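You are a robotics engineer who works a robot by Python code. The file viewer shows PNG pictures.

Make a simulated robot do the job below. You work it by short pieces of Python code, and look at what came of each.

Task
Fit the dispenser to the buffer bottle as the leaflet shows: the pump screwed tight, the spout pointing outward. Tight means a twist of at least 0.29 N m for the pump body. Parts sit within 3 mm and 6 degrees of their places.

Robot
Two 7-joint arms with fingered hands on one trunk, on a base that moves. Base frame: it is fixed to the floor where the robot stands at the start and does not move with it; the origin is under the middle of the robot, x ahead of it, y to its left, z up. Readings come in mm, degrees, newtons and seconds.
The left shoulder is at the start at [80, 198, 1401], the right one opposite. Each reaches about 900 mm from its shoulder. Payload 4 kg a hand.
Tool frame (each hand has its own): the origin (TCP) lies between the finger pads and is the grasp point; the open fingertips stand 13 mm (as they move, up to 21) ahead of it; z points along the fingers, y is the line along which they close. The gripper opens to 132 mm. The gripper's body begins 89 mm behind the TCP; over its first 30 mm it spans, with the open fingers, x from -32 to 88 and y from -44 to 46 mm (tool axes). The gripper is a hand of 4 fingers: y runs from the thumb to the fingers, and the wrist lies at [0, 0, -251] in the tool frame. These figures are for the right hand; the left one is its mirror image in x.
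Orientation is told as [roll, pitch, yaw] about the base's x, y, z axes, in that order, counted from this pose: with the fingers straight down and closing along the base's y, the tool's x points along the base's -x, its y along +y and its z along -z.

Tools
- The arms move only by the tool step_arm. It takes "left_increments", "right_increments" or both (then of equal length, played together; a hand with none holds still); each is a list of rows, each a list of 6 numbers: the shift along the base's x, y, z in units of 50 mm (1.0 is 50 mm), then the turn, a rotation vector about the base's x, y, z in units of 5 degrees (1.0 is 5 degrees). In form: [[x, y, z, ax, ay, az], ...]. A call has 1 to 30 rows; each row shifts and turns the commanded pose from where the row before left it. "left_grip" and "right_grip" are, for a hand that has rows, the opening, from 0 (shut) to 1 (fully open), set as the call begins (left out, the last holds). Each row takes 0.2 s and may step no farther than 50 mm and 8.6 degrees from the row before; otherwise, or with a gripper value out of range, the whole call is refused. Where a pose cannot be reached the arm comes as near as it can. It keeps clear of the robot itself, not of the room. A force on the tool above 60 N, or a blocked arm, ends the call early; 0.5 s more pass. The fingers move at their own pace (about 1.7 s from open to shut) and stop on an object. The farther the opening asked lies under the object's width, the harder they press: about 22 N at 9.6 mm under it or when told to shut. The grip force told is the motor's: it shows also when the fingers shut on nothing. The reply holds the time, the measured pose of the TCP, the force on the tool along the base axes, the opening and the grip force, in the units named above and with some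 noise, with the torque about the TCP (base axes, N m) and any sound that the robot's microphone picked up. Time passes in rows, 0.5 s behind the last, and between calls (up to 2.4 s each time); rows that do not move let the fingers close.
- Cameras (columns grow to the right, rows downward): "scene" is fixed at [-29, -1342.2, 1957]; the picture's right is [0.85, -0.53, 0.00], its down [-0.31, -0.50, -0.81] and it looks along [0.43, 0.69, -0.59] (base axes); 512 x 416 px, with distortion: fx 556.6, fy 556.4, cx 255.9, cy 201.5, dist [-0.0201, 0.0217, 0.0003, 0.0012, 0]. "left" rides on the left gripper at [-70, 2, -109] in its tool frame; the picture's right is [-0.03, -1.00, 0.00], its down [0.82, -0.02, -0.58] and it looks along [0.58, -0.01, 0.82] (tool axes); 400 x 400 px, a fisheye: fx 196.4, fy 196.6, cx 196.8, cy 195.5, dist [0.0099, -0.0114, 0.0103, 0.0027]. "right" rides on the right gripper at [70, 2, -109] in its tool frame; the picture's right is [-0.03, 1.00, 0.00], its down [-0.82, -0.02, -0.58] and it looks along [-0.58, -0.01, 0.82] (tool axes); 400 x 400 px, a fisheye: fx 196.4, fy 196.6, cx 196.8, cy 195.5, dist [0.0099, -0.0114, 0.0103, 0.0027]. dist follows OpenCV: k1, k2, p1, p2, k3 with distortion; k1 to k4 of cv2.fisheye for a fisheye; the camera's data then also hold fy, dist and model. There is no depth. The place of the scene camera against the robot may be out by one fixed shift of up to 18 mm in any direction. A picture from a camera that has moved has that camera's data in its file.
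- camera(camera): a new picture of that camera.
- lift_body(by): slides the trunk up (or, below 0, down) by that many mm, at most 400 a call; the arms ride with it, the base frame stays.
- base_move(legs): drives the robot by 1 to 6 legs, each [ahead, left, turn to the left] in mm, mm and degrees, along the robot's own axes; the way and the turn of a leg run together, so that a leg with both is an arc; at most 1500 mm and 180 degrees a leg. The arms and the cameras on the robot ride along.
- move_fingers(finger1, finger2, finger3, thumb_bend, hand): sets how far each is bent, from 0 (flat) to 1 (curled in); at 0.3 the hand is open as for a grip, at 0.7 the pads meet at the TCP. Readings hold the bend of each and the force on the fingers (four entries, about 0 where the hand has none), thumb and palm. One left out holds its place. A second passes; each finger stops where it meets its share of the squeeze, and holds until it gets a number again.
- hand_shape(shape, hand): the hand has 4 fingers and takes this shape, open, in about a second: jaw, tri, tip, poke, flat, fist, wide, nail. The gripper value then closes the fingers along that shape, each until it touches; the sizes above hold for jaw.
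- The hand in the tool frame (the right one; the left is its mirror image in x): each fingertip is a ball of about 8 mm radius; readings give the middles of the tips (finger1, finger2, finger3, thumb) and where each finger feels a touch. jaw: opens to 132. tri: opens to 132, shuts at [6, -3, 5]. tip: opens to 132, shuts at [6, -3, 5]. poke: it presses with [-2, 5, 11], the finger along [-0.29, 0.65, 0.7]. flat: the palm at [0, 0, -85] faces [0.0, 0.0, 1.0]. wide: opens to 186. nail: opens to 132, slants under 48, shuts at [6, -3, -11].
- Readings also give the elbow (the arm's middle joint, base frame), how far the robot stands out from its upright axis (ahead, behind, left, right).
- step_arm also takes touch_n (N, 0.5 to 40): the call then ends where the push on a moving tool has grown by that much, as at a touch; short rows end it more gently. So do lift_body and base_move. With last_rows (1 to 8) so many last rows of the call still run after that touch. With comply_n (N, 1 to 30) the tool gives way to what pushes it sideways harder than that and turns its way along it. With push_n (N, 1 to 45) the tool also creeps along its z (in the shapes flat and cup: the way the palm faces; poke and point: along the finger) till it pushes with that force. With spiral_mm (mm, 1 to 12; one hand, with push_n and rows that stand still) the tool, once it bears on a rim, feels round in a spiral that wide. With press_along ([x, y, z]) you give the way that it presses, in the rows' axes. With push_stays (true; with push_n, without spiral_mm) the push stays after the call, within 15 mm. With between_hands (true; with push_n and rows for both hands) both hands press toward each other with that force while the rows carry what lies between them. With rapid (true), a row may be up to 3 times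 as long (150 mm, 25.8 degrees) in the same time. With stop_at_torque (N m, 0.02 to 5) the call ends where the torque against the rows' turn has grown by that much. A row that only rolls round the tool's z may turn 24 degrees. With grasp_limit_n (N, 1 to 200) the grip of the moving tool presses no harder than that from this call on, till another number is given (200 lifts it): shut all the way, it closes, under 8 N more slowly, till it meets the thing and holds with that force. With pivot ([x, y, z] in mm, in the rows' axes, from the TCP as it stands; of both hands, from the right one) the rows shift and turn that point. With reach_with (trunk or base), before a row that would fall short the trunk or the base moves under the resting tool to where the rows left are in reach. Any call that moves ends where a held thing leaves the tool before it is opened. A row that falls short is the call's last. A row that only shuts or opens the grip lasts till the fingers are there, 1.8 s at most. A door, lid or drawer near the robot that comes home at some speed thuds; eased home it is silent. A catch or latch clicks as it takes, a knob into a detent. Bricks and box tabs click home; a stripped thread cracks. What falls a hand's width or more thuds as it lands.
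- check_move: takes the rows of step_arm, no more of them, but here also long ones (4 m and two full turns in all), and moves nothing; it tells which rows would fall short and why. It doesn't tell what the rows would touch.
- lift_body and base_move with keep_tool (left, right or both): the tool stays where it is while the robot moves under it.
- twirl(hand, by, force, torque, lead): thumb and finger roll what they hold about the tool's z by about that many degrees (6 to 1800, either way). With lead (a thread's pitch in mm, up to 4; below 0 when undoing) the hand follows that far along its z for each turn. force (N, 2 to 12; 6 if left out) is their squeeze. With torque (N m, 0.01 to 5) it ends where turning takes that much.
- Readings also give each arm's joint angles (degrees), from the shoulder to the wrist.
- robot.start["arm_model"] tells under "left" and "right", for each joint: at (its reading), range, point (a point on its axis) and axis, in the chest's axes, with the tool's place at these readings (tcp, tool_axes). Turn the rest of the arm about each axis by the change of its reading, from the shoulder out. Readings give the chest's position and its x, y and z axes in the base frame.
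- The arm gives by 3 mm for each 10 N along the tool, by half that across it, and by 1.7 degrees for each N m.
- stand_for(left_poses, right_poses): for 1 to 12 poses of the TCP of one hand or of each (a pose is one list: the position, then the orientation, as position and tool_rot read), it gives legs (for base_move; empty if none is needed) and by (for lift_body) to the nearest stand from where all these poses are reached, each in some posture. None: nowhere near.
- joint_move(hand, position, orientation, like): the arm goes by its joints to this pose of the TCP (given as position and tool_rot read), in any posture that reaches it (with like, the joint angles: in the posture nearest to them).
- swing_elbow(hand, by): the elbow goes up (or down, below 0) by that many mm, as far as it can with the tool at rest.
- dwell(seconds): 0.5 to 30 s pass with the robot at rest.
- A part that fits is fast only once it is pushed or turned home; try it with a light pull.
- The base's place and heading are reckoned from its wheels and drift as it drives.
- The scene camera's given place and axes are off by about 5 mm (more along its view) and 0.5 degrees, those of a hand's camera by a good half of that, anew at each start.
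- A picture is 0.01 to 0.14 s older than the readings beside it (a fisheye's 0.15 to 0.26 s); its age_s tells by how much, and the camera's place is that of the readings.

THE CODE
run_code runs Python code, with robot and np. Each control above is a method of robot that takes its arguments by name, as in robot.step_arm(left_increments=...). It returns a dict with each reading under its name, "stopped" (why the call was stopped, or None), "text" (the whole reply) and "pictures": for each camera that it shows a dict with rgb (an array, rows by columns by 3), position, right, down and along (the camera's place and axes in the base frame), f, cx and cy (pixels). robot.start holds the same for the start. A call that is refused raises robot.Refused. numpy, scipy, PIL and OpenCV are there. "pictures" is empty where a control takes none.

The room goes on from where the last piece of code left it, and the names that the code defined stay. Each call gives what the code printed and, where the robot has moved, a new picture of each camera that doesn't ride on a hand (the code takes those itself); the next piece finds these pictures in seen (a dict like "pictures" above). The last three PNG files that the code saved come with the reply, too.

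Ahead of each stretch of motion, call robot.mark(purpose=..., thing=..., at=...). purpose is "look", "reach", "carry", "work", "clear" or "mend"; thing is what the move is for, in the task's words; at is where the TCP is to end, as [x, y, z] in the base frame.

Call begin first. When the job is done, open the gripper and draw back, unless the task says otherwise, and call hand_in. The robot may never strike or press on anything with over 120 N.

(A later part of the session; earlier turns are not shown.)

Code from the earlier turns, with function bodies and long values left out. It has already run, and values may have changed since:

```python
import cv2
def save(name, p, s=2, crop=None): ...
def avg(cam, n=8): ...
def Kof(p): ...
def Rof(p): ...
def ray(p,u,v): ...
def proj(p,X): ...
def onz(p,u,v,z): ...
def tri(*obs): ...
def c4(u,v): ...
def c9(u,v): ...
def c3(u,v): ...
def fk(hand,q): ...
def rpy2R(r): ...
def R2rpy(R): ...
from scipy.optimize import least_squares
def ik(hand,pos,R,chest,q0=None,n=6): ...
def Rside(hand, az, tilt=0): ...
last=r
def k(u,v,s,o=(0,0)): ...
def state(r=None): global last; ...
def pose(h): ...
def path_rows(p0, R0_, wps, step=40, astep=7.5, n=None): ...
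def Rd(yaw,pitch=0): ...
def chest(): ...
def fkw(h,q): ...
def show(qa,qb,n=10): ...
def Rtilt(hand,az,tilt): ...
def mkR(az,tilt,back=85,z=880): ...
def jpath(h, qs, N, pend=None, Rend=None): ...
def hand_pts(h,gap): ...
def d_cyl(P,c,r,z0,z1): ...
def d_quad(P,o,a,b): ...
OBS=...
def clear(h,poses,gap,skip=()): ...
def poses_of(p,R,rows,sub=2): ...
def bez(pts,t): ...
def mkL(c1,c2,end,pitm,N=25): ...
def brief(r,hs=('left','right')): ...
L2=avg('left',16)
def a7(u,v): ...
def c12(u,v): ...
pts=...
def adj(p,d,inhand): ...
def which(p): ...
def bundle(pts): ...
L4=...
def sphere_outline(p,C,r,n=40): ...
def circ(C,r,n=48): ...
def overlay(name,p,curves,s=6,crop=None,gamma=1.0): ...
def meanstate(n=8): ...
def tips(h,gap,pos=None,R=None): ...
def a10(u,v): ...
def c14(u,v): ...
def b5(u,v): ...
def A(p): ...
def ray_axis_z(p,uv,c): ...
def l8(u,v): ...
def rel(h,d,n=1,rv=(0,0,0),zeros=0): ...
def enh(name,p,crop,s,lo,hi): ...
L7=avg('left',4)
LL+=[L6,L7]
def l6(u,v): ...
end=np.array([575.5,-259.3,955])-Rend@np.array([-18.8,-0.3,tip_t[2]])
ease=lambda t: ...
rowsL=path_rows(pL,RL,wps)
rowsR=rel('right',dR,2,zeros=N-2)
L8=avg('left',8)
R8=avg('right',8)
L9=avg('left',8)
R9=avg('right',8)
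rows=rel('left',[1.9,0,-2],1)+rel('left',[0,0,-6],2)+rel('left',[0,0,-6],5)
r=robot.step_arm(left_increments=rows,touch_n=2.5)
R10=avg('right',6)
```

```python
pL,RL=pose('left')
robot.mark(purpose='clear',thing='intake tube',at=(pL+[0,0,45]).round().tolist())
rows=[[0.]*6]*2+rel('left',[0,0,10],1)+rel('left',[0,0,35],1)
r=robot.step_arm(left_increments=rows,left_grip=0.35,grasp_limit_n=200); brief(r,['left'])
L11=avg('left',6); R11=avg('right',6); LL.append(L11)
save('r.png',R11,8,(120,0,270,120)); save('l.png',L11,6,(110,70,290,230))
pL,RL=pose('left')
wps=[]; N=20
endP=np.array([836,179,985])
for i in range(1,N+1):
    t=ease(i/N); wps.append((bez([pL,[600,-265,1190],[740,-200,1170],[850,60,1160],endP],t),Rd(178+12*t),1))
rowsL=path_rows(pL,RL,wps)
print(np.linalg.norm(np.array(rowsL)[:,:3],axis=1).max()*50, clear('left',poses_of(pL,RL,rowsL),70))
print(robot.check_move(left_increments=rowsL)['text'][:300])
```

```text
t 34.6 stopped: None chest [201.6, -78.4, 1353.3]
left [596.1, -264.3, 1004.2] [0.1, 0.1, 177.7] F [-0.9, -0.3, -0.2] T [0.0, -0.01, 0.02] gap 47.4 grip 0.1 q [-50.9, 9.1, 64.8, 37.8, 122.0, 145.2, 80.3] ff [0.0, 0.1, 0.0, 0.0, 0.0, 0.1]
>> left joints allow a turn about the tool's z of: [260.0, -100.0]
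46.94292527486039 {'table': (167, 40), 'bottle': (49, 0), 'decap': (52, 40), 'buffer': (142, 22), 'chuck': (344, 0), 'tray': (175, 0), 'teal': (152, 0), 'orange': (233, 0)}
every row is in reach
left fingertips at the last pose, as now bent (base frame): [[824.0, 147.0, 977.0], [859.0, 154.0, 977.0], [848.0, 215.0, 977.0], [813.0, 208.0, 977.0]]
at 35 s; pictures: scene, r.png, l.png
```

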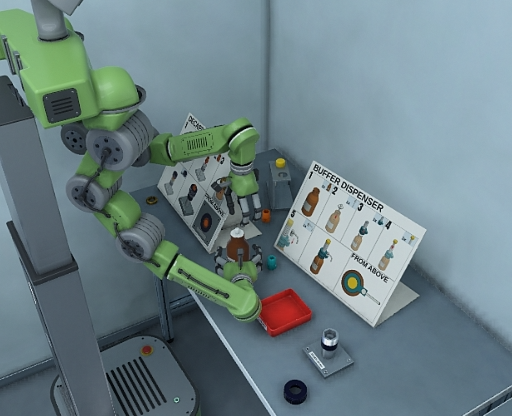

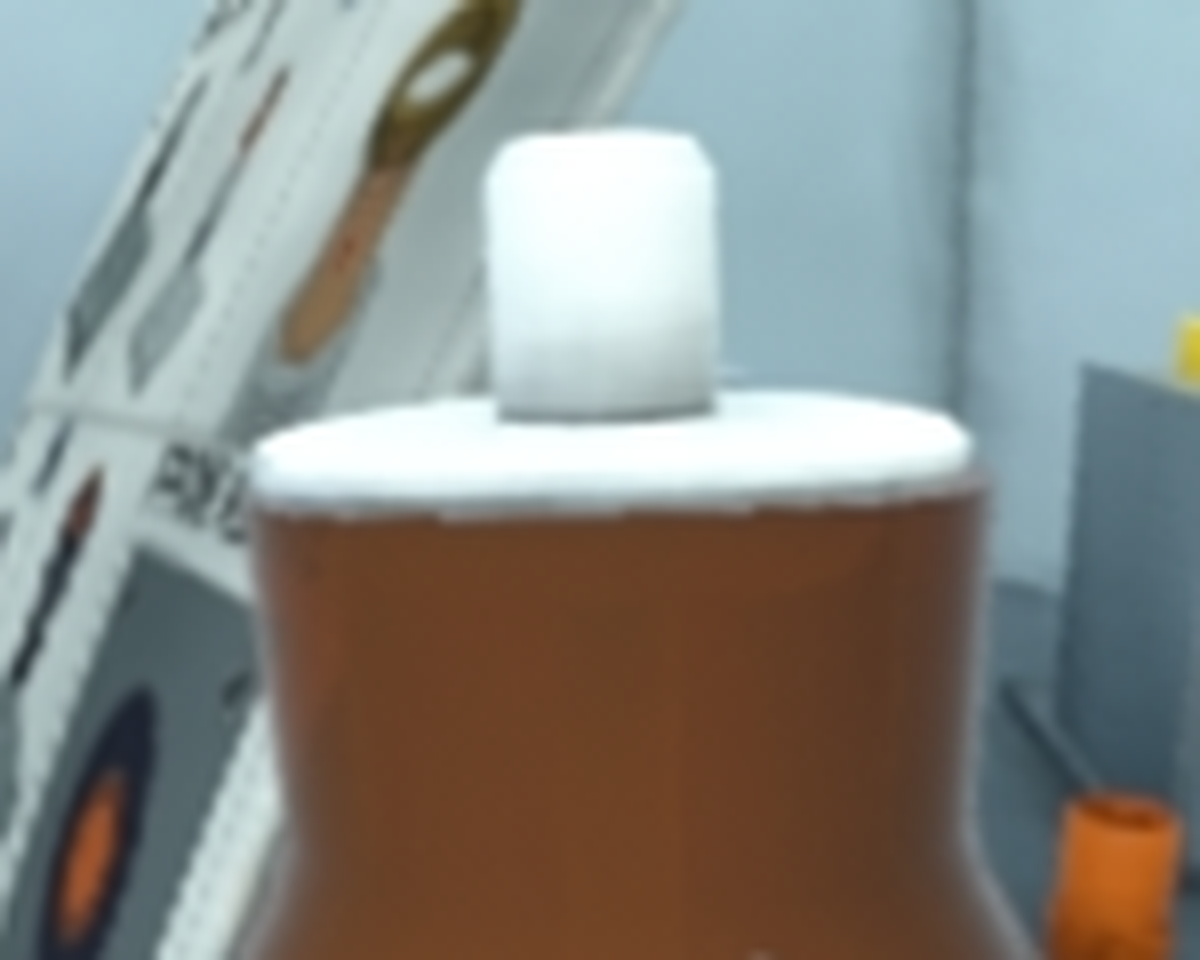

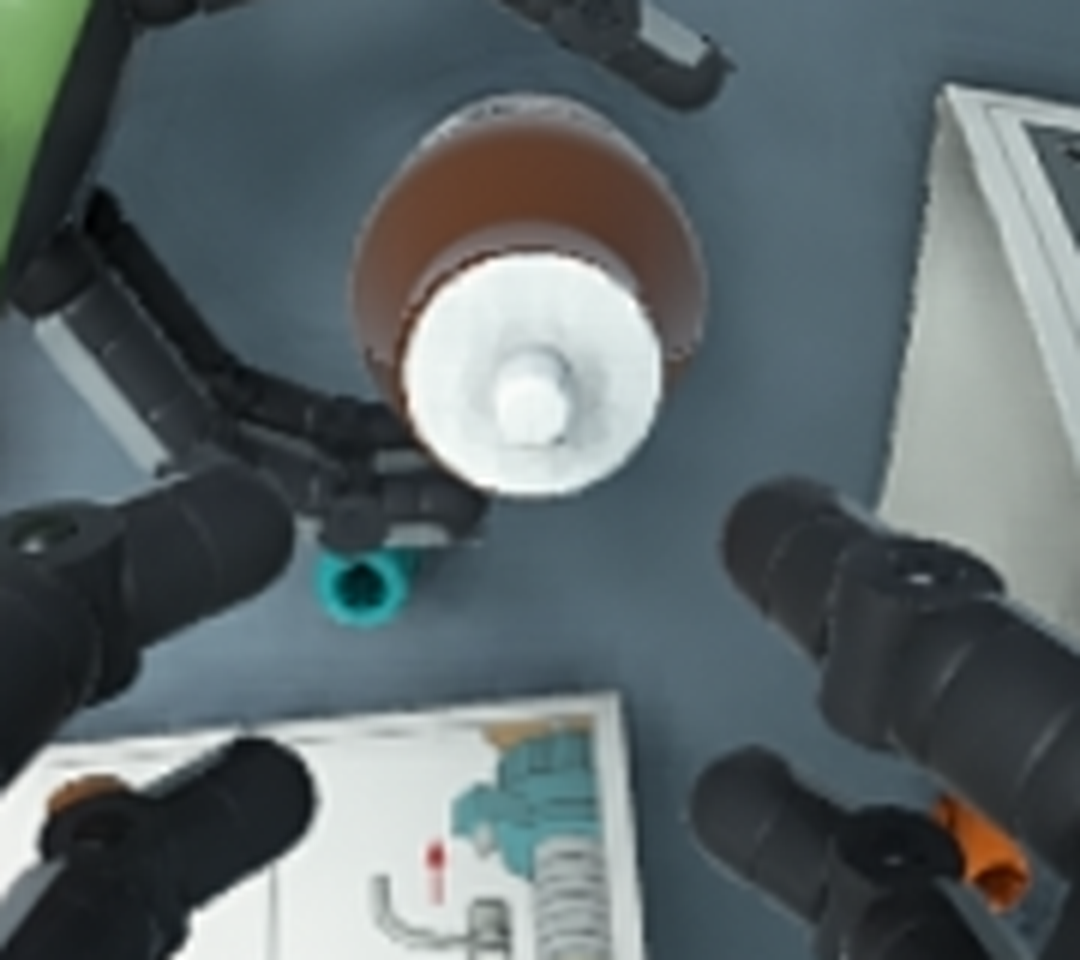

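```python
robot.mark(purpose='reach',thing='pump body (left hand); right hand steadies the bottle',at=endP.tolist())
r=robot.step_arm(left_increments=rowsL,right_increments=[[0.]*6]*len(rowsL),left_grip=1.0,right_grip=0.0); brief(r); print(r['right_fingertips'],r.get('right_touch'),r['left_elbow'])
if r['stopped'] is None:
    r=robot.hand_shape(shape='jaw',hand='left'); state(r)
L12=avg('left',12); R12=avg('right',6); LL.append(L12)
save('l.png',L12,3); save('r.png',R12,3); save('a.png',L12,8,(60,60,260,210))
```

```text
t 39.5 stopped: None chest [203.4, -79.2, 1350.4]
left [836.2, 182.5, 978.8] [-0.1, -0.1, -169.8] F [-0.1, 0.2, 0.7] T [0.0, -0.01, -0.01] gap 132.0 grip 0.1 q [6.0, 29.6, 44.8, 29.2, 132.9, 130.1, 46.6] ff [0.0, 0.0, 0.0, 0.0, 0.0, 0.0]
right [575.2, -262.6, 864.6] [-0.5, 78.2, -117.4] F [-0.7, -0.2, 0.8] T [-0.01, 0.01, 0.03] gap 61.3 grip 22.4 q [49.2, -32.0, 53.4, 46.1, 119.1, -132.9, 21.5] ff [19.9, 19.9, 20.4, 0.1, 19.3, 0.0]
>> left joints allow a turn about the tool's z of: [220.0, -140.0]
>> right joints allow a turn about the tool's z of: [170.0, -210.0]
[[18.5, 38.3, 4.6], [-18.1, 37.8, 5.3], [-17.8, -38.8, 5.0], [17.9, -38.8, 5.4]] [[18.1, 33.2, 5.0], [-18.0, 33.5, 4.2], [-18.2, -33.5, 5.3], [17.7, -34.4, 5.3]] [532.5, 151.6, 1194.9]
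at 40 s; pictures: scene, l.png, r.png, a.png
```

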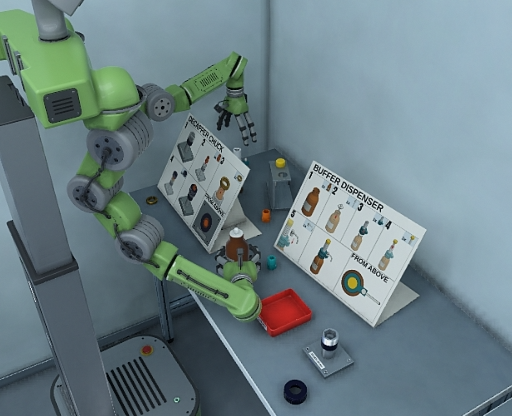

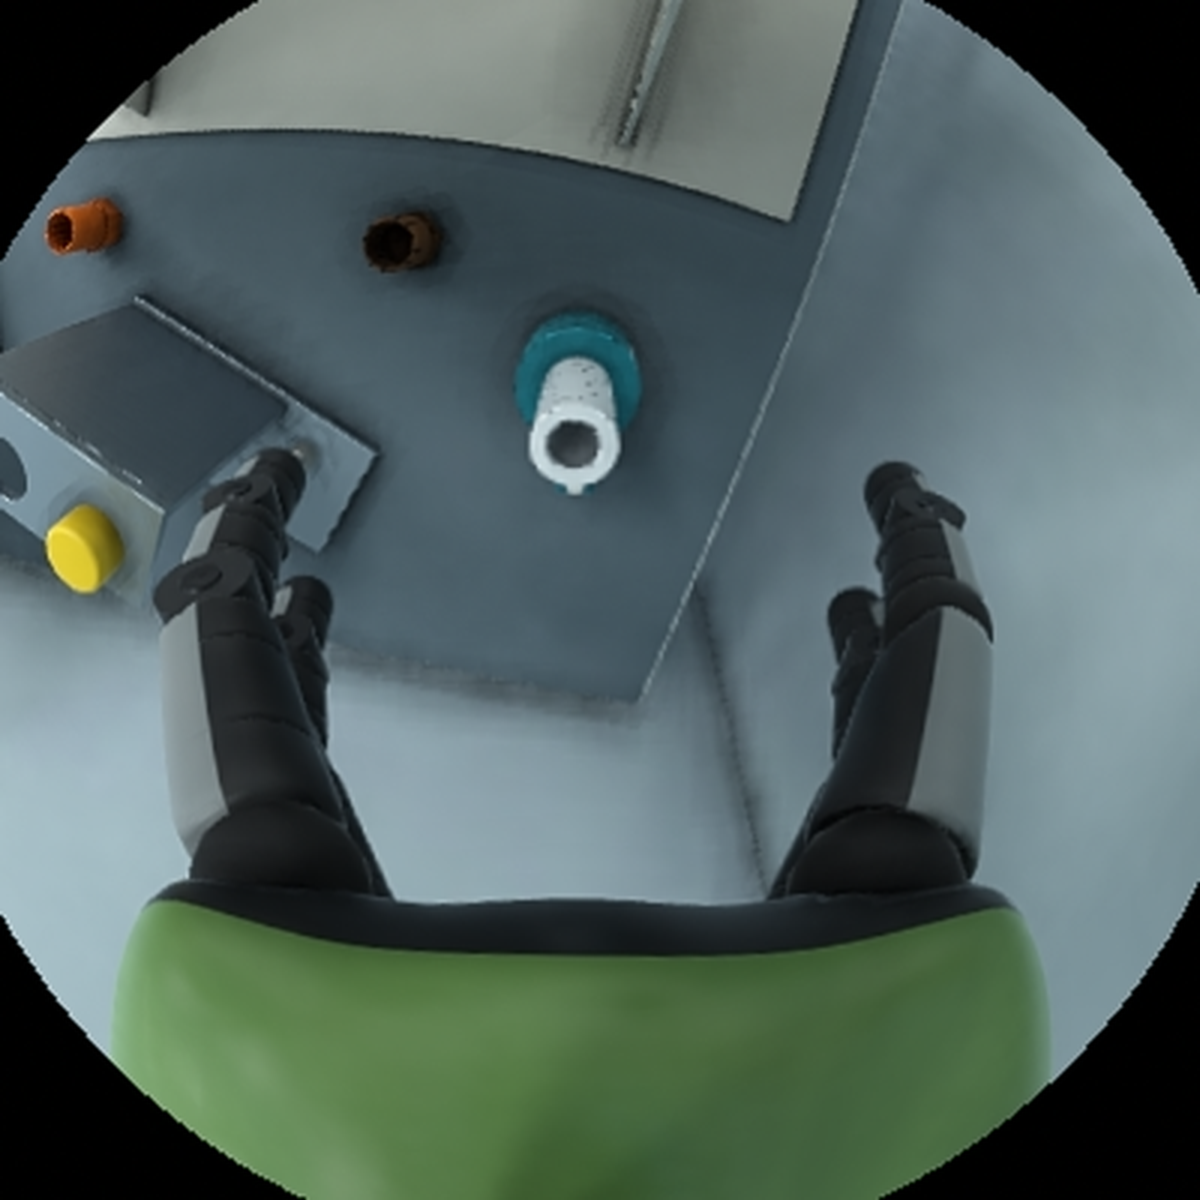

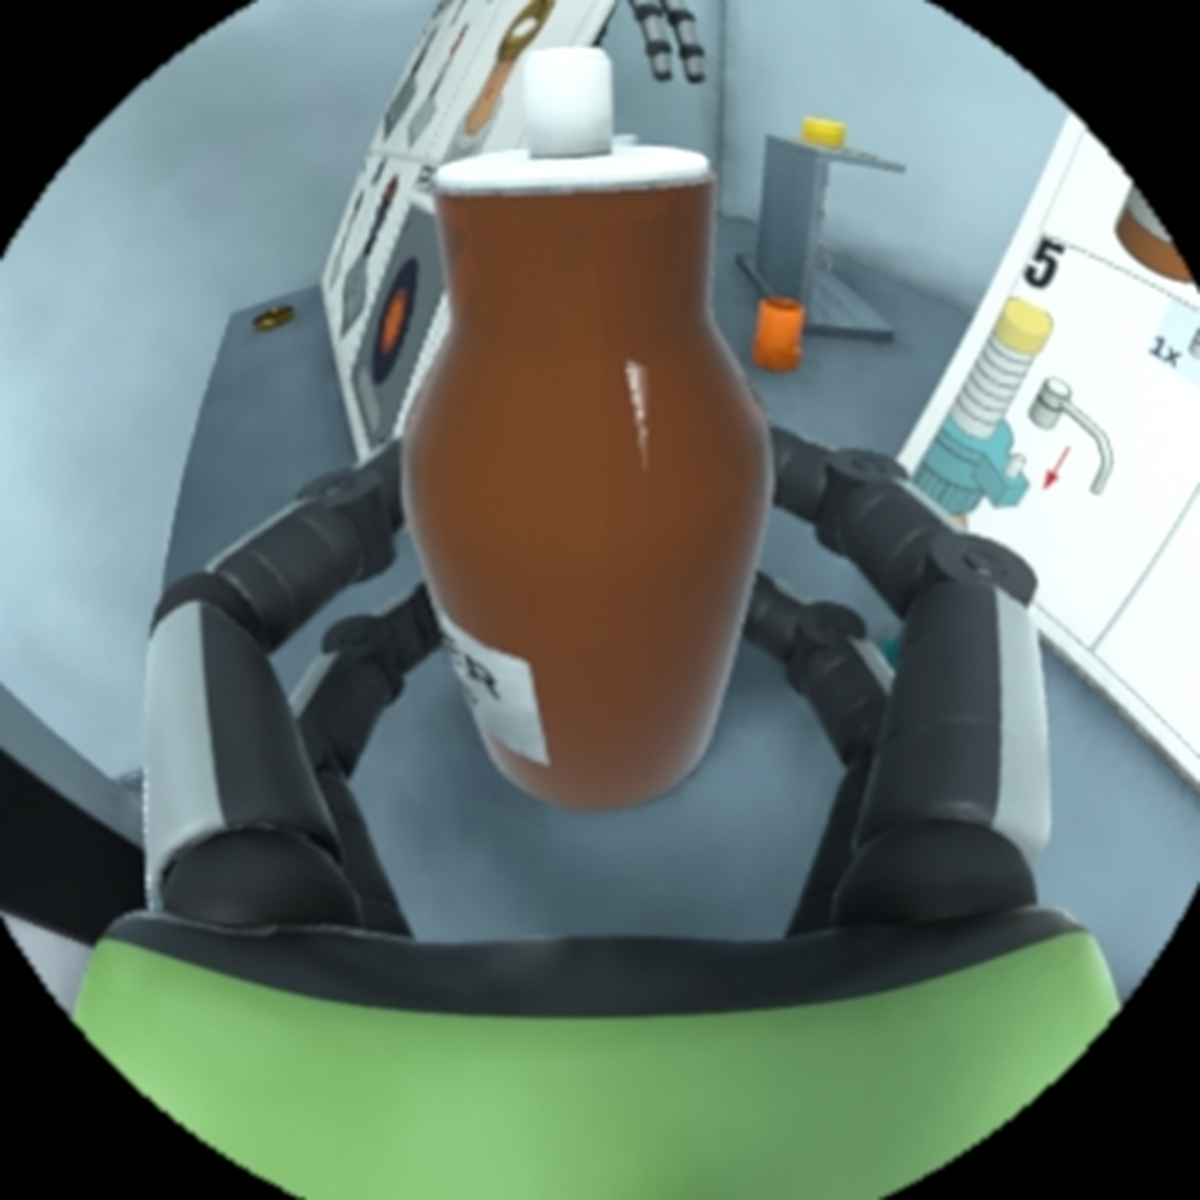

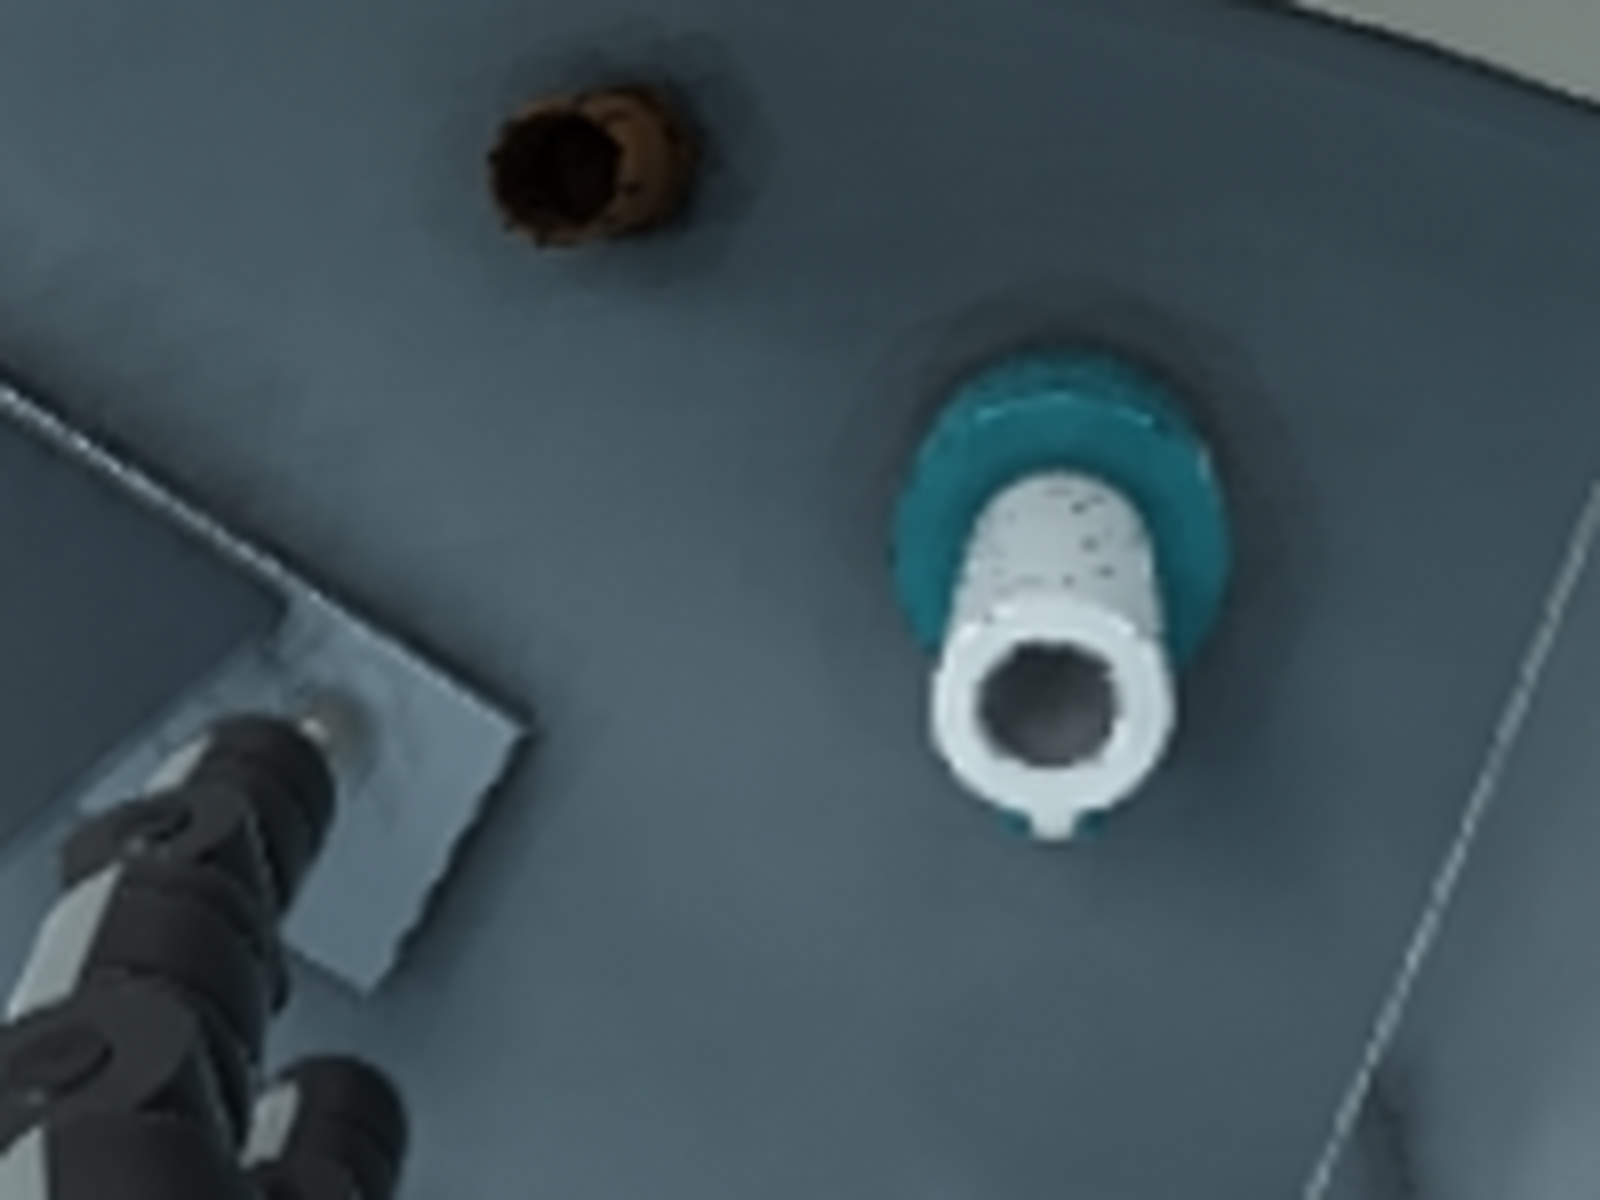

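```python
def a8(u,v): return k(u,v,8,(60,60))
pts['pumptop']+=[(L12,*a8(1051,706))]
pts['pin']+=[(L12,*a8(1052,820))]
pts['knob']+=[(L12,*k(72,553,3)),(L7,*l6(750,134))]
pts['rackTBL']+=[(L12,*k(163,511,3))]
pts['rackBaseBL']=[(L12,*a8(530,728)),(L2,*a7(738,452)),(L4,*k(833,428,3))]
pts['rackBaseBR']=[(L12,*a8(368,995)),(L2,*a7(612,630)),(L7,*l6(961,64))]
pts['rackTBR']=[(L2,*a7(490,714)),(L7,*l6(906,149))]
pts['rackFL']+=[(L12,*k(137,296,3)),(L4,*k(569,267,3))]
pts['orange']+=[(L12,*k(61,234,3)),(L7,*l6(178,210))]
X,D=bundle(pts)
for n in ('knob','pumptop','pin','rackBaseBL','rackBaseBR','rackTBL','rackTBR','rackFL'): print(n,X[n],[ (which(p),(proj(adj(p,D[which(p)],0),X[n])-[u,v]).round(1).tolist()) for p,u,v in pts[n]])
pL,RL=pose('left'); print('top in tool',(X['pumptop']-pL)@RL)
c=X['pumptop']
overlay('a.png',A(L12),[circ(c,13),circ(c,8),circ([c[0],c[1],851],24.5),circ([c[0],c[1],851],13),circ([c[0],c[1],802],24.5)],12,(155,95,230,175))
overlay('b.png',A(L4),[circ(c,13),circ([c[0],c[1],851],24.5),circ([c[0],c[1],851],13),circ([c[0],c[1],802],24.5),X['pin']],14,(305,92,385,160))
def fore_clear(q,ch,h='left'):
    p,R,P_=fk(h,q); P_=P_+ch
    S=np.array([P_[4]+(P_[5]-P_[4])*t for t in np.linspace(-0.5,1,20)])
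    return round(float(OBS['decap'](S).min()-42)), P_[3].round()
qL=np.array(last['left_joint angles']); print('now',fore_clear(qL,chest()[0]))
for cz in (1350,1380,1410):
    ch=np.array([203,-80,cz])
    for q0_ in (qL,qL+[0,25,-45,10,0,0,0]):
        e,q=ik('left',np.array([837,180,846]),Rd(190),ch,q0=q0_,n=1)[0]; print(cz,e,q,fore_clear(q,ch))
```

```text
cost 37.486399160264966 [[-4.94 -7.64 -0.27  0.5  -0.09 -0.48]
 [ 2.51 -0.53 -3.51  0.11 -0.19  0.01]
 [-0.69  2.03  2.76  0.19 -0.22 -0.22]]
knob [894.1 -12.  944.7] [('l', [-0.2, -0.1]), ('r', [-0.5, 0.6]), ('s', [-0.6, 0.2]), ('r', [-0.4, 0.6]), ('l', [-0.2, 1.1]), ('l', [0.2, 0.2])]
pumptop [836.8 179.7 911.5] [('l', [0.2, -0.3]), ('r', [-0.0, 0.3]), ('s', [0.2, 0.1]), ('l', [-0.1, 0.1]), ('r', [0.4, -0.8]), ('l', [-0.0, -0.0])]
pin [877.7 186.6 857.7] [('l', [-0.2, -0.0]), ('s', [0.2, 0.1]), ('l', [0.4, -0.2]), ('l', [0.1, 0.1])]
rackBaseBL [900.4  82.6 807.2] [('l', [0.1, 0.4]), ('l', [-0.1, -0.1]), ('l', [0.0, -0.3])]
rackBaseBR [967.9  45.7 812.1] [('l', [-0.0, -0.0]), ('l', [0.8, 0.0]), ('l', [-0.2, 0.3])]
rackTBL [878.   30.4 927.4] [('l', [-0.1, -0.1]), ('s', [-0.3, -0.5]), ('l', [-0.8, -0.1]), ('r', [-0.2, -0.4]), ('l', [0.3, 0.3])]
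rackTBR [928.    3.5 931.6] [('l', [0.1, 0.1]), ('l', [-0.1, 0.1])]
rackFL [819.5 -74.1 809.3] [('l', [0.6, -0.2]), ('s', [0.3, 0.2]), ('l', [-0.6, 0.1]), ('l', [0.3, -0.1])]
top in tool [ 0.32  2.39 67.7 ]
now (86, array([ 535.,  144., 1195.]))
1350 0.0 [  6.  34.  24.  28. 147. 104.  61.] (-3, array([ 536.,  144., 1153.]))
1350 0.0 [  6.  43.  -2.  50. 144. 112.  57.] (-16, array([ 532.,  144., 1125.]))
1380 0.0 [  6.  39.  16.  25. 151.  96.  64.] (10, array([ 544.,  145., 1183.]))
1380 0.0 [  6.  46.  -5.  44. 148. 102.  62.] (3, array([ 539.,  145., 1161.]))
1410 0.0 [  6.  47.   4.  21. 155.  87.  68.] (23, array([ 556.,  146., 1218.]))
1410 0.0 [  6.  52.  -9.  33. 153.  90.  67.] (25, array([ 554.,  146., 1209.]))
at 40 s; pictures: a.png, b.png
```

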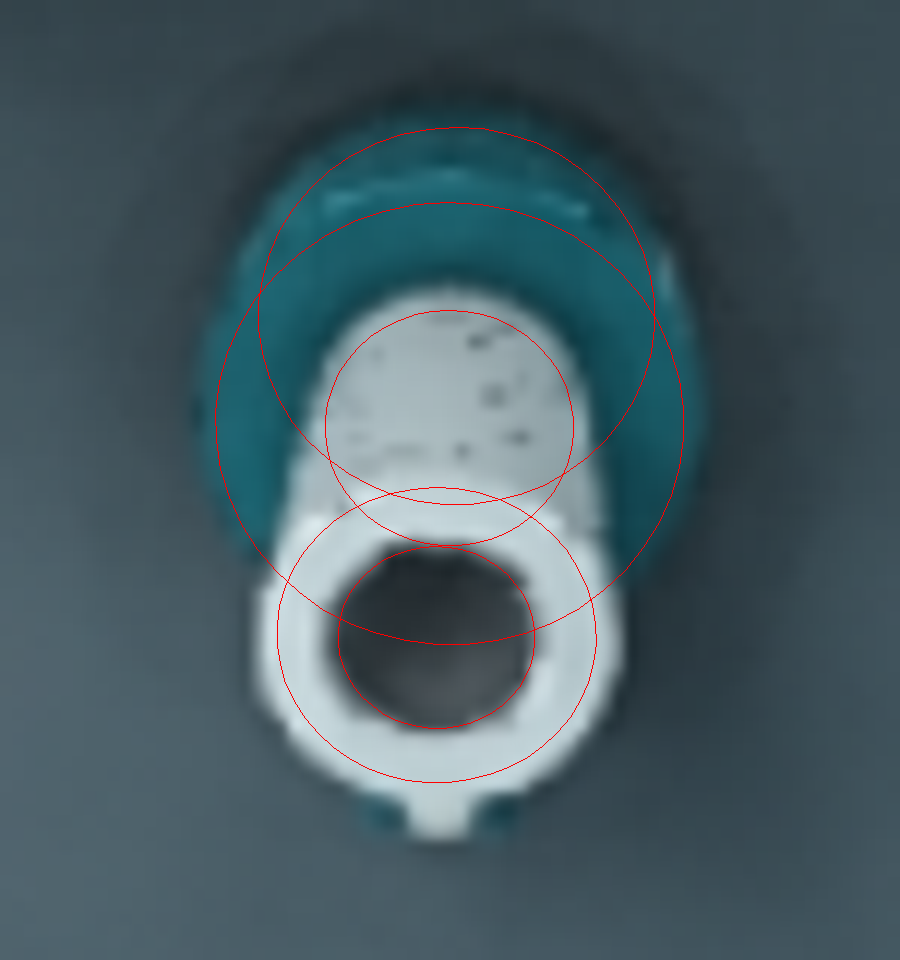

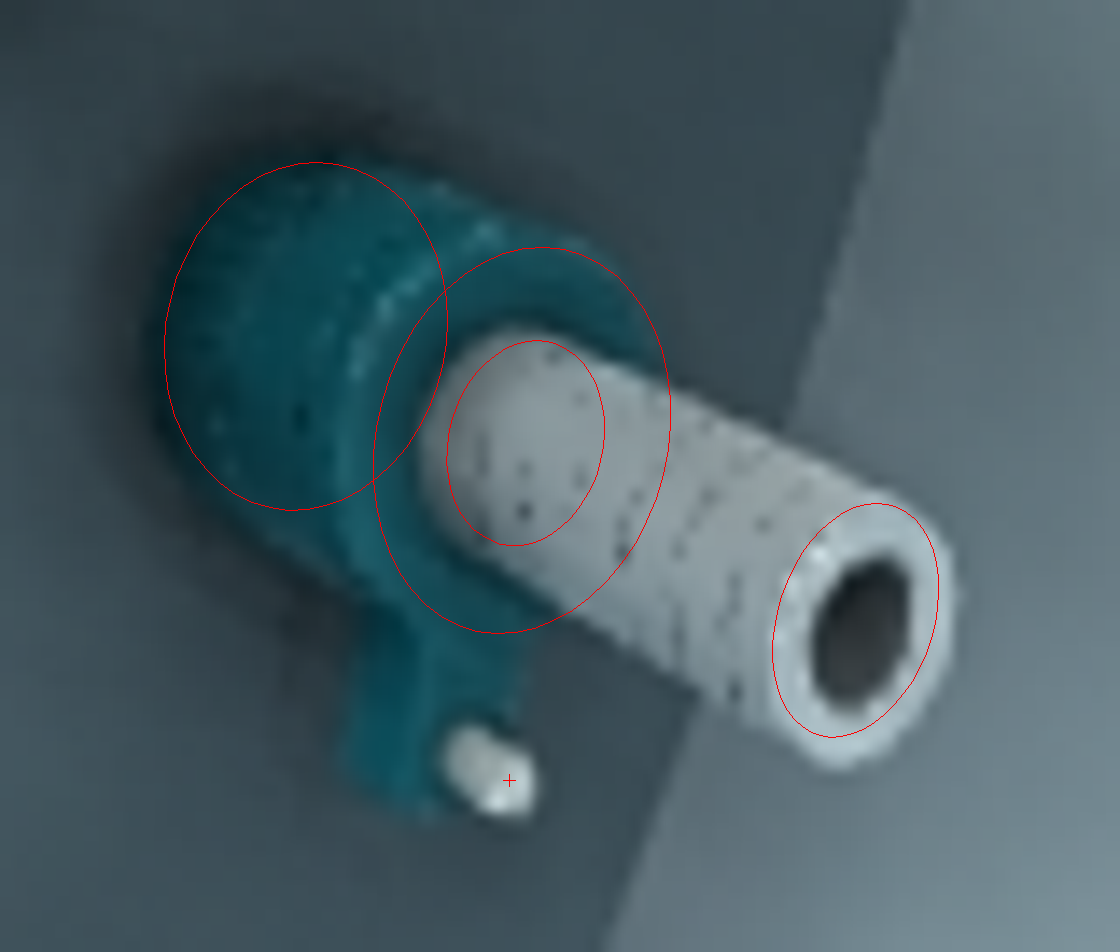

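```python
robot.mark(purpose='reach',thing='pump body',at=[837,180,842])
r=robot.lift_body(by=72,keep_tool='both'); brief(r); print(r['trunk travel left (down, up)'])
pL,RL=pose('left')
rows=path_rows(pL,RL,[([836.8,179.7,945],Rd(190),1),([836.8,179.7,875],Rd(190),3)])
c=robot.check_move(left_increments=rows+rel('left',[0,0,-33],1)); print(c['text'][:250])
if r['stopped'] is None and 'every row' in c['text']:
    r=robot.step_arm(left_increments=rows,left_grip=0.6); brief(r)
    print(fore_clear(np.array(r['left_joint angles']),chest()[0]))
    L13=avg('left',12); LL.append(L13); S13=avg('scene',4)
    save('l.png',L13,3); save('a.png',L13,8,(20,90,170,250)); save('b.png',S13,5,(130,40,330,240))
```

```text
t 43.0 stopped: None chest [201.4, -77.9, 1383.7]
left [837.3, 182.0, 977.4] [-0.1, -0.1, -169.8] F [-0.1, -0.6, -0.3] T [0.0, -0.02, -0.02] gap 132.0 grip 0.1 q [5.9, 29.1, 42.6, 27.4, 137.3, 122.9, 51.2] ff [0.0, 0.0, 0.0, 0.0, 0.0, 0.0]
right [575.2, -262.5, 864.3] [-0.6, 78.3, -117.5] F [0.5, -0.7, 3.7] T [0.03, 0.02, 0.0] gap 61.3 grip 22.2 q [49.1, -27.2, 51.5, 36.6, 115.0, -128.9, 12.5] ff [19.9, 19.9, 20.6, 0.0, 19.3, 0.0]
>> right hand out of reach, approached as far as the arm can: row 1
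[-793.0, 47.0]
every row is in reach
left fingertips at the last pose, as now bent (base frame): [[831.0, 103.0, 838.0], [867.0, 109.0, 838.0], [842.0, 255.0, 838.0], [805.0, 249.0, 837.0]]
t 44.3 stopped: None chest [201.6, -77.8, 1383.7]
left [837.1, 179.4, 876.6] [-0.1, -0.2, -169.8] F [-0.3, -0.8, 0.4] T [0.01, -0.02, -0.02] gap 82.0 grip 0.6 q [5.7, 35.3, 22.9, 27.3, 147.6, 103.3, 61.7] ff [0.0, 0.0, 0.0, 0.0, 0.1, 0.0]
right [575.2, -262.5, 864.3] [-0.6, 78.2, -117.5] F [0.0, -0.5, 2.3] T [0.02, 0.04, 0.02] gap 61.3 grip 21.9 q [49.2, -27.2, 51.5, 36.6, 115.0, -128.9, 12.6] ff [19.8, 19.8, 20.5, 0.0, 19.3, 0.1]
>> left joints allow a turn about the tool's z of: [240.0, -110.0]
(32, array([ 538.,  146., 1189.]))
at 44 s; pictures: scene, l.png, a.png, b.png
```

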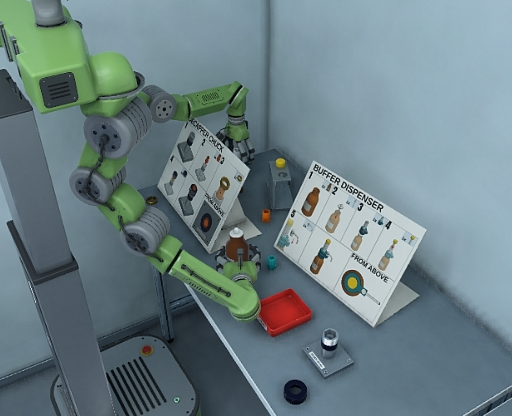

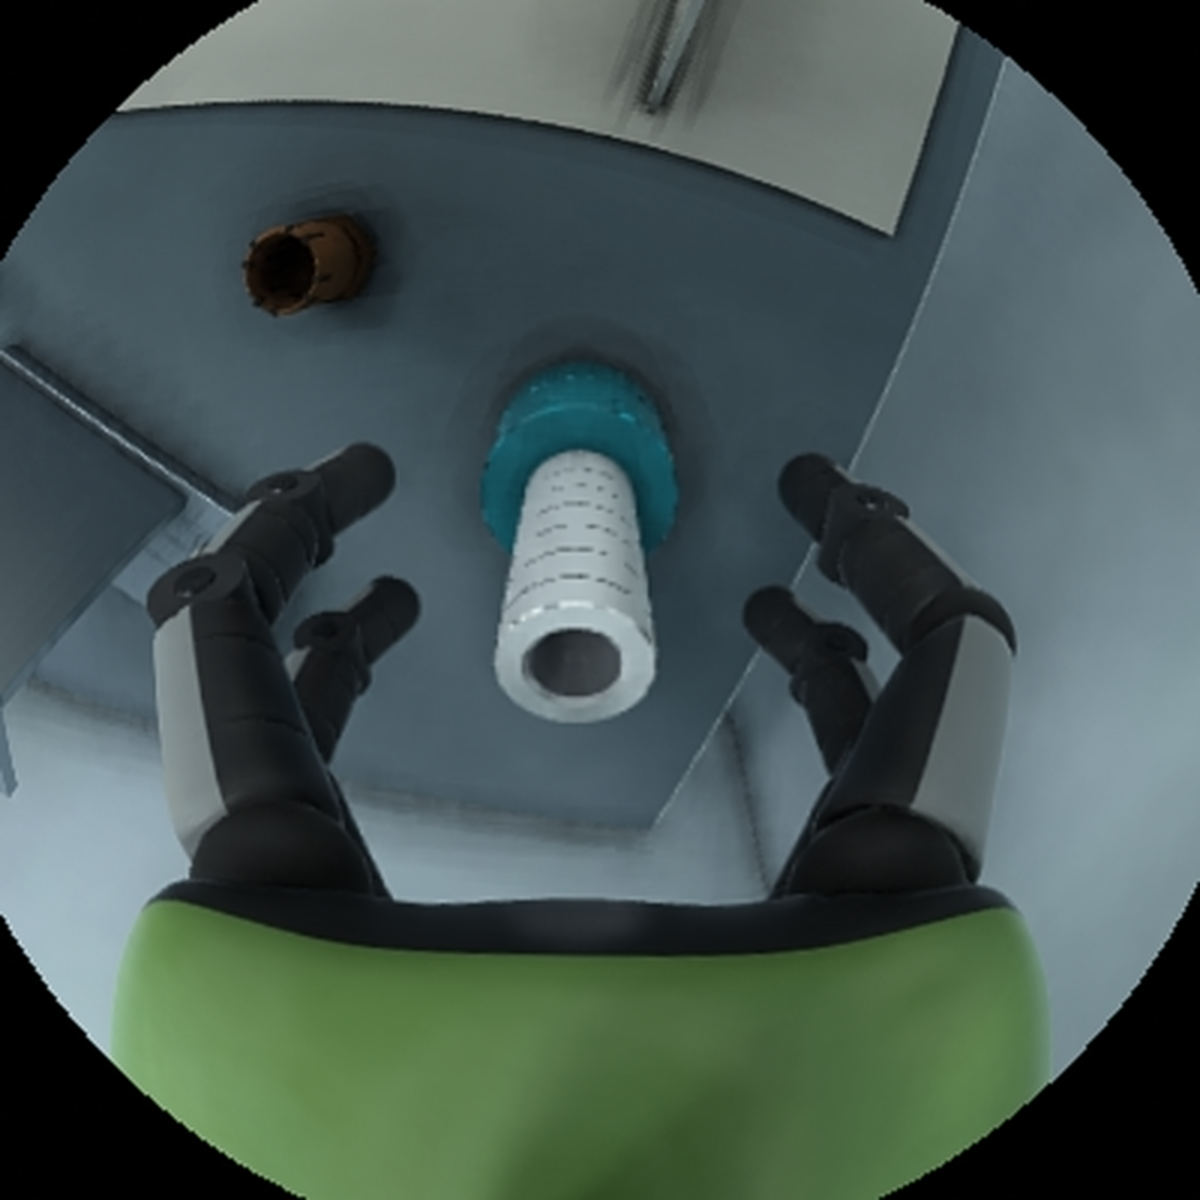

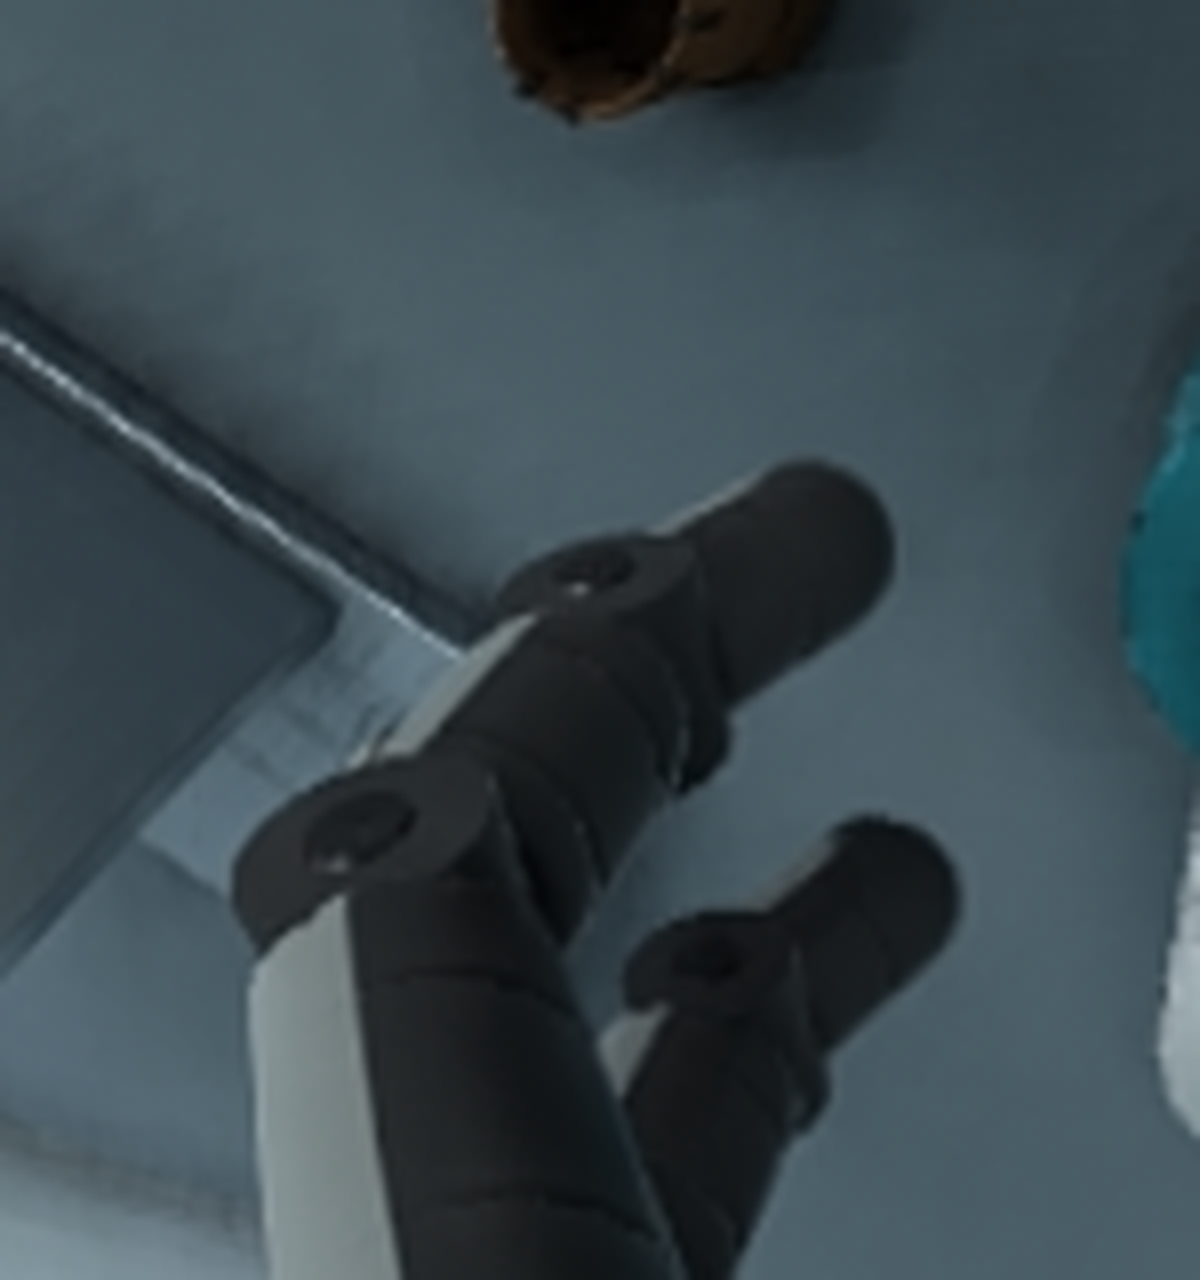

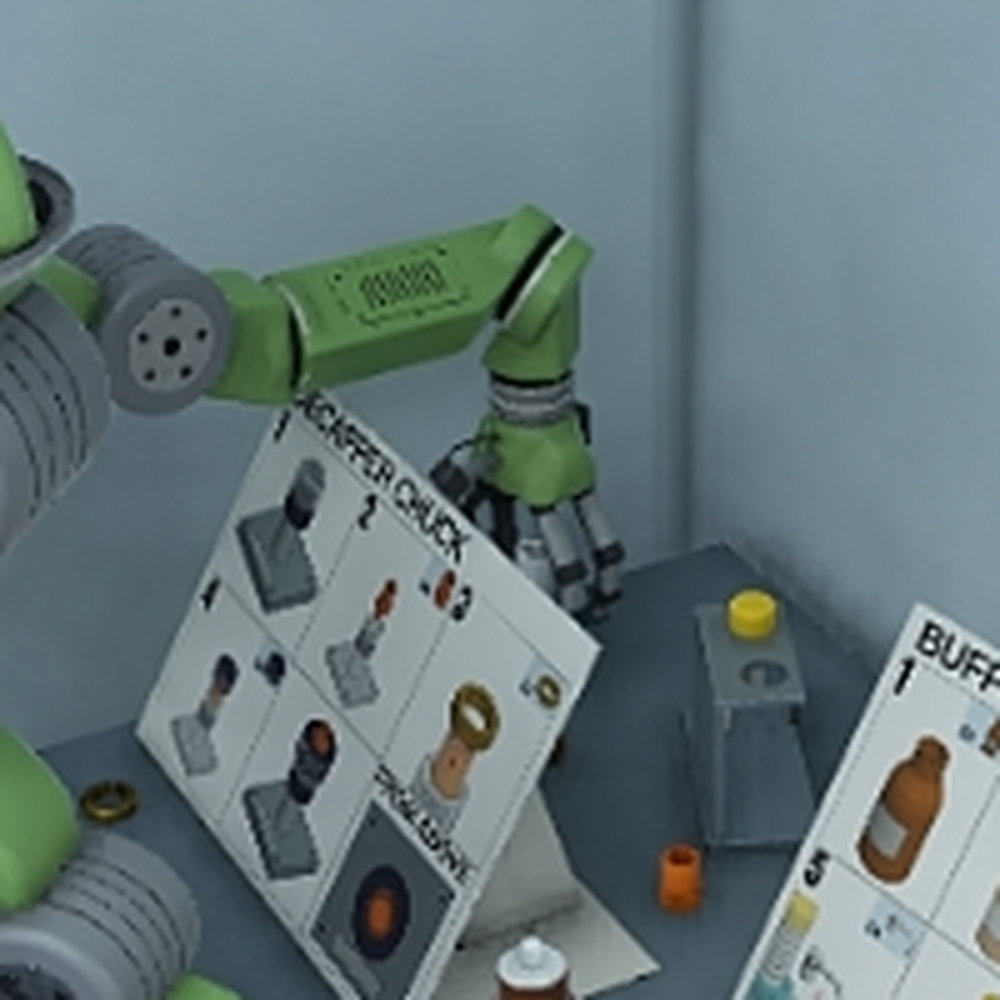

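```python
r=robot.lift_body(by=25,keep_tool='both'); brief(r); print(r['trunk travel left (down, up)'])
qL=np.array(r['left_joint angles']); print(fore_clear(qL,chest()[0]))
pL,RL=pose('left')
e,q=ik('left',pL+[0,0,-33],RL,chest()[0],q0=qL,n=1)[0]; print(e,q,fore_clear(q,chest()[0]))
L14=avg('left',12); LL.append(L14)
def fit_circle(p,uvs,r,z0):
    # horizontal circle of known radius through pixels -> centre
    def f(c):
        return [np.hypot(*(onz(p,u,v,c[2])[:2]-c[:2]))-r for u,v in uvs]
    c0=np.r_[np.mean([onz(p,u,v,z0)[:2] for u,v in uvs],0),z0]
    s=least_squares(f,c0); return s.x.round(2),np.abs(s.fun).max().round(2)
def edge_pts(p,c,r,sign,n=48,span=3.0,ang=None,chan=None):
    # strongest radial edge near a projected horizontal circle; sign +1: brighter outside
    g=p['rgb'].astype(np.float32); g=g.mean(2) if chan is None else g@np.array(chan,np.float32)
    out=[]
    for a in (np.linspace(0,2*np.pi,n,endpoint=False) if ang is None else ang):
        rs=np.linspace(r-span,r+span,41)
        uv=proj(p,np.array(c)+np.outer(rs,[np.cos(a),np.sin(a),0])).astype(np.float32)
        v=cv2.remap(g,uv[:,0][None],uv[:,1][None],cv2.INTER_CUBIC)[0]
        d=np.convolve(sign*np.gradient(v),np.ones(5)/5,'same'); i=int(np.argmax(d[2:-2]))+2
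        out.append((uv[i,0],uv[i,1],d[i]))
    return np.array(out)
def fit_ring(p,c,r,sign,span=2.5,ang=None,chan=None,fixz=True):
    c=np.array(c,float)
    for it in range(3):
        E=edge_pts(p,c,r,sign,span=span,ang=ang,chan=chan); E=E[E[:,2]>0.35*np.median(E[:,2])]
        Q=np.array([onz(p,u,v,c[2])[:2] for u,v,_ in E])
        s=least_squares(lambda x:np.hypot(*(Q-x[:2]).T)-x[2],[c[0],c[1],r],loss='soft_l1',f_scale=.2)
        c[:2]=s.x[:2]; r=s.x[2]
    return c.round(2),round(r,2),round(float(np.std(s.fun)),2)
for p in (L12,L13,L14):
    for z in (909,911.5,914):
        print(z,fit_ring(A(p),[836.8,179.7,z],8.7,+1))
c=fit_ring(A(L14),[836.8,179.7,911.5],8.7,+1)[0]
print('in tool',(c-pL)@RL,(L14['position']-pL)@RL)
overlay('a.png',A(L14),[circ(c,15),circ(c,8.7),circ([c[0],c[1],847],26.8),circ([c[0],c[1],847],15),circ([c[0],c[1],802],26.8)]+[sphere_outline(A(L14),t,8) for t in tips('left',80)],6,(110,110,290,250))
```

```text
t 45.2 stopped: None chest [202.2, -77.3, 1404.5]
left [837.1, 179.4, 876.1] [-0.1, -0.1, -169.8] F [0.0, -0.1, 0.3] T [0.02, 0.02, -0.02] gap 78.7 grip 0.0 q [5.7, 37.7, 21.1, 21.8, 150.7, 96.4, 64.7] ff [0.1, 0.0, 0.0, 0.1, 0.1, 0.1]
right [575.2, -262.5, 864.2] [-0.4, 78.3, -117.2] F [-1.5, 0.2, 4.6] T [0.04, 0.06, 0.0] gap 61.3 grip 21.8 q [49.1, -23.2, 49.0, 30.8, 112.6, -126.4, 6.8] ff [20.0, 19.8, 20.7, 0.0, 19.1, 0.0]
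[-818.0, 22.0]
(45, array([ 545.,  147., 1216.]))
0.0 [  6.  47.   7.  19. 155.  86.  69.] (29, array([ 559.,  150., 1221.]))
909 (array([837.86, 179.45, 909.  ]), np.float64(8.65), 0.32)
911.5 (array([836.86, 179.29, 911.5 ]), np.float64(8.53), 0.3)
914 (array([835.89, 179.15, 914.  ]), np.float64(8.43), 0.3)
909 (array([837.97, 179.4 , 909.  ]), np.float64(8.6), 0.37)
911.5 (array([835.68, 179.05, 911.5 ]), np.float64(8.33), 0.36)
914 (array([833.38, 178.66, 914.  ]), np.float64(8.06), 0.35)
909 (array([837.7 , 180.06, 909.  ]), np.float64(8.6), 0.29)
911.5 (array([835.4 , 179.66, 911.5 ]), np.float64(8.33), 0.33)
914 (array([833.12, 179.28, 914.  ]), np.float64(8.06), 0.31)
in tool [ -1.69  -0.62 -35.4 ] [ -69.71    0.51 -108.58]
at 45 s; pictures: scene, a.png
```

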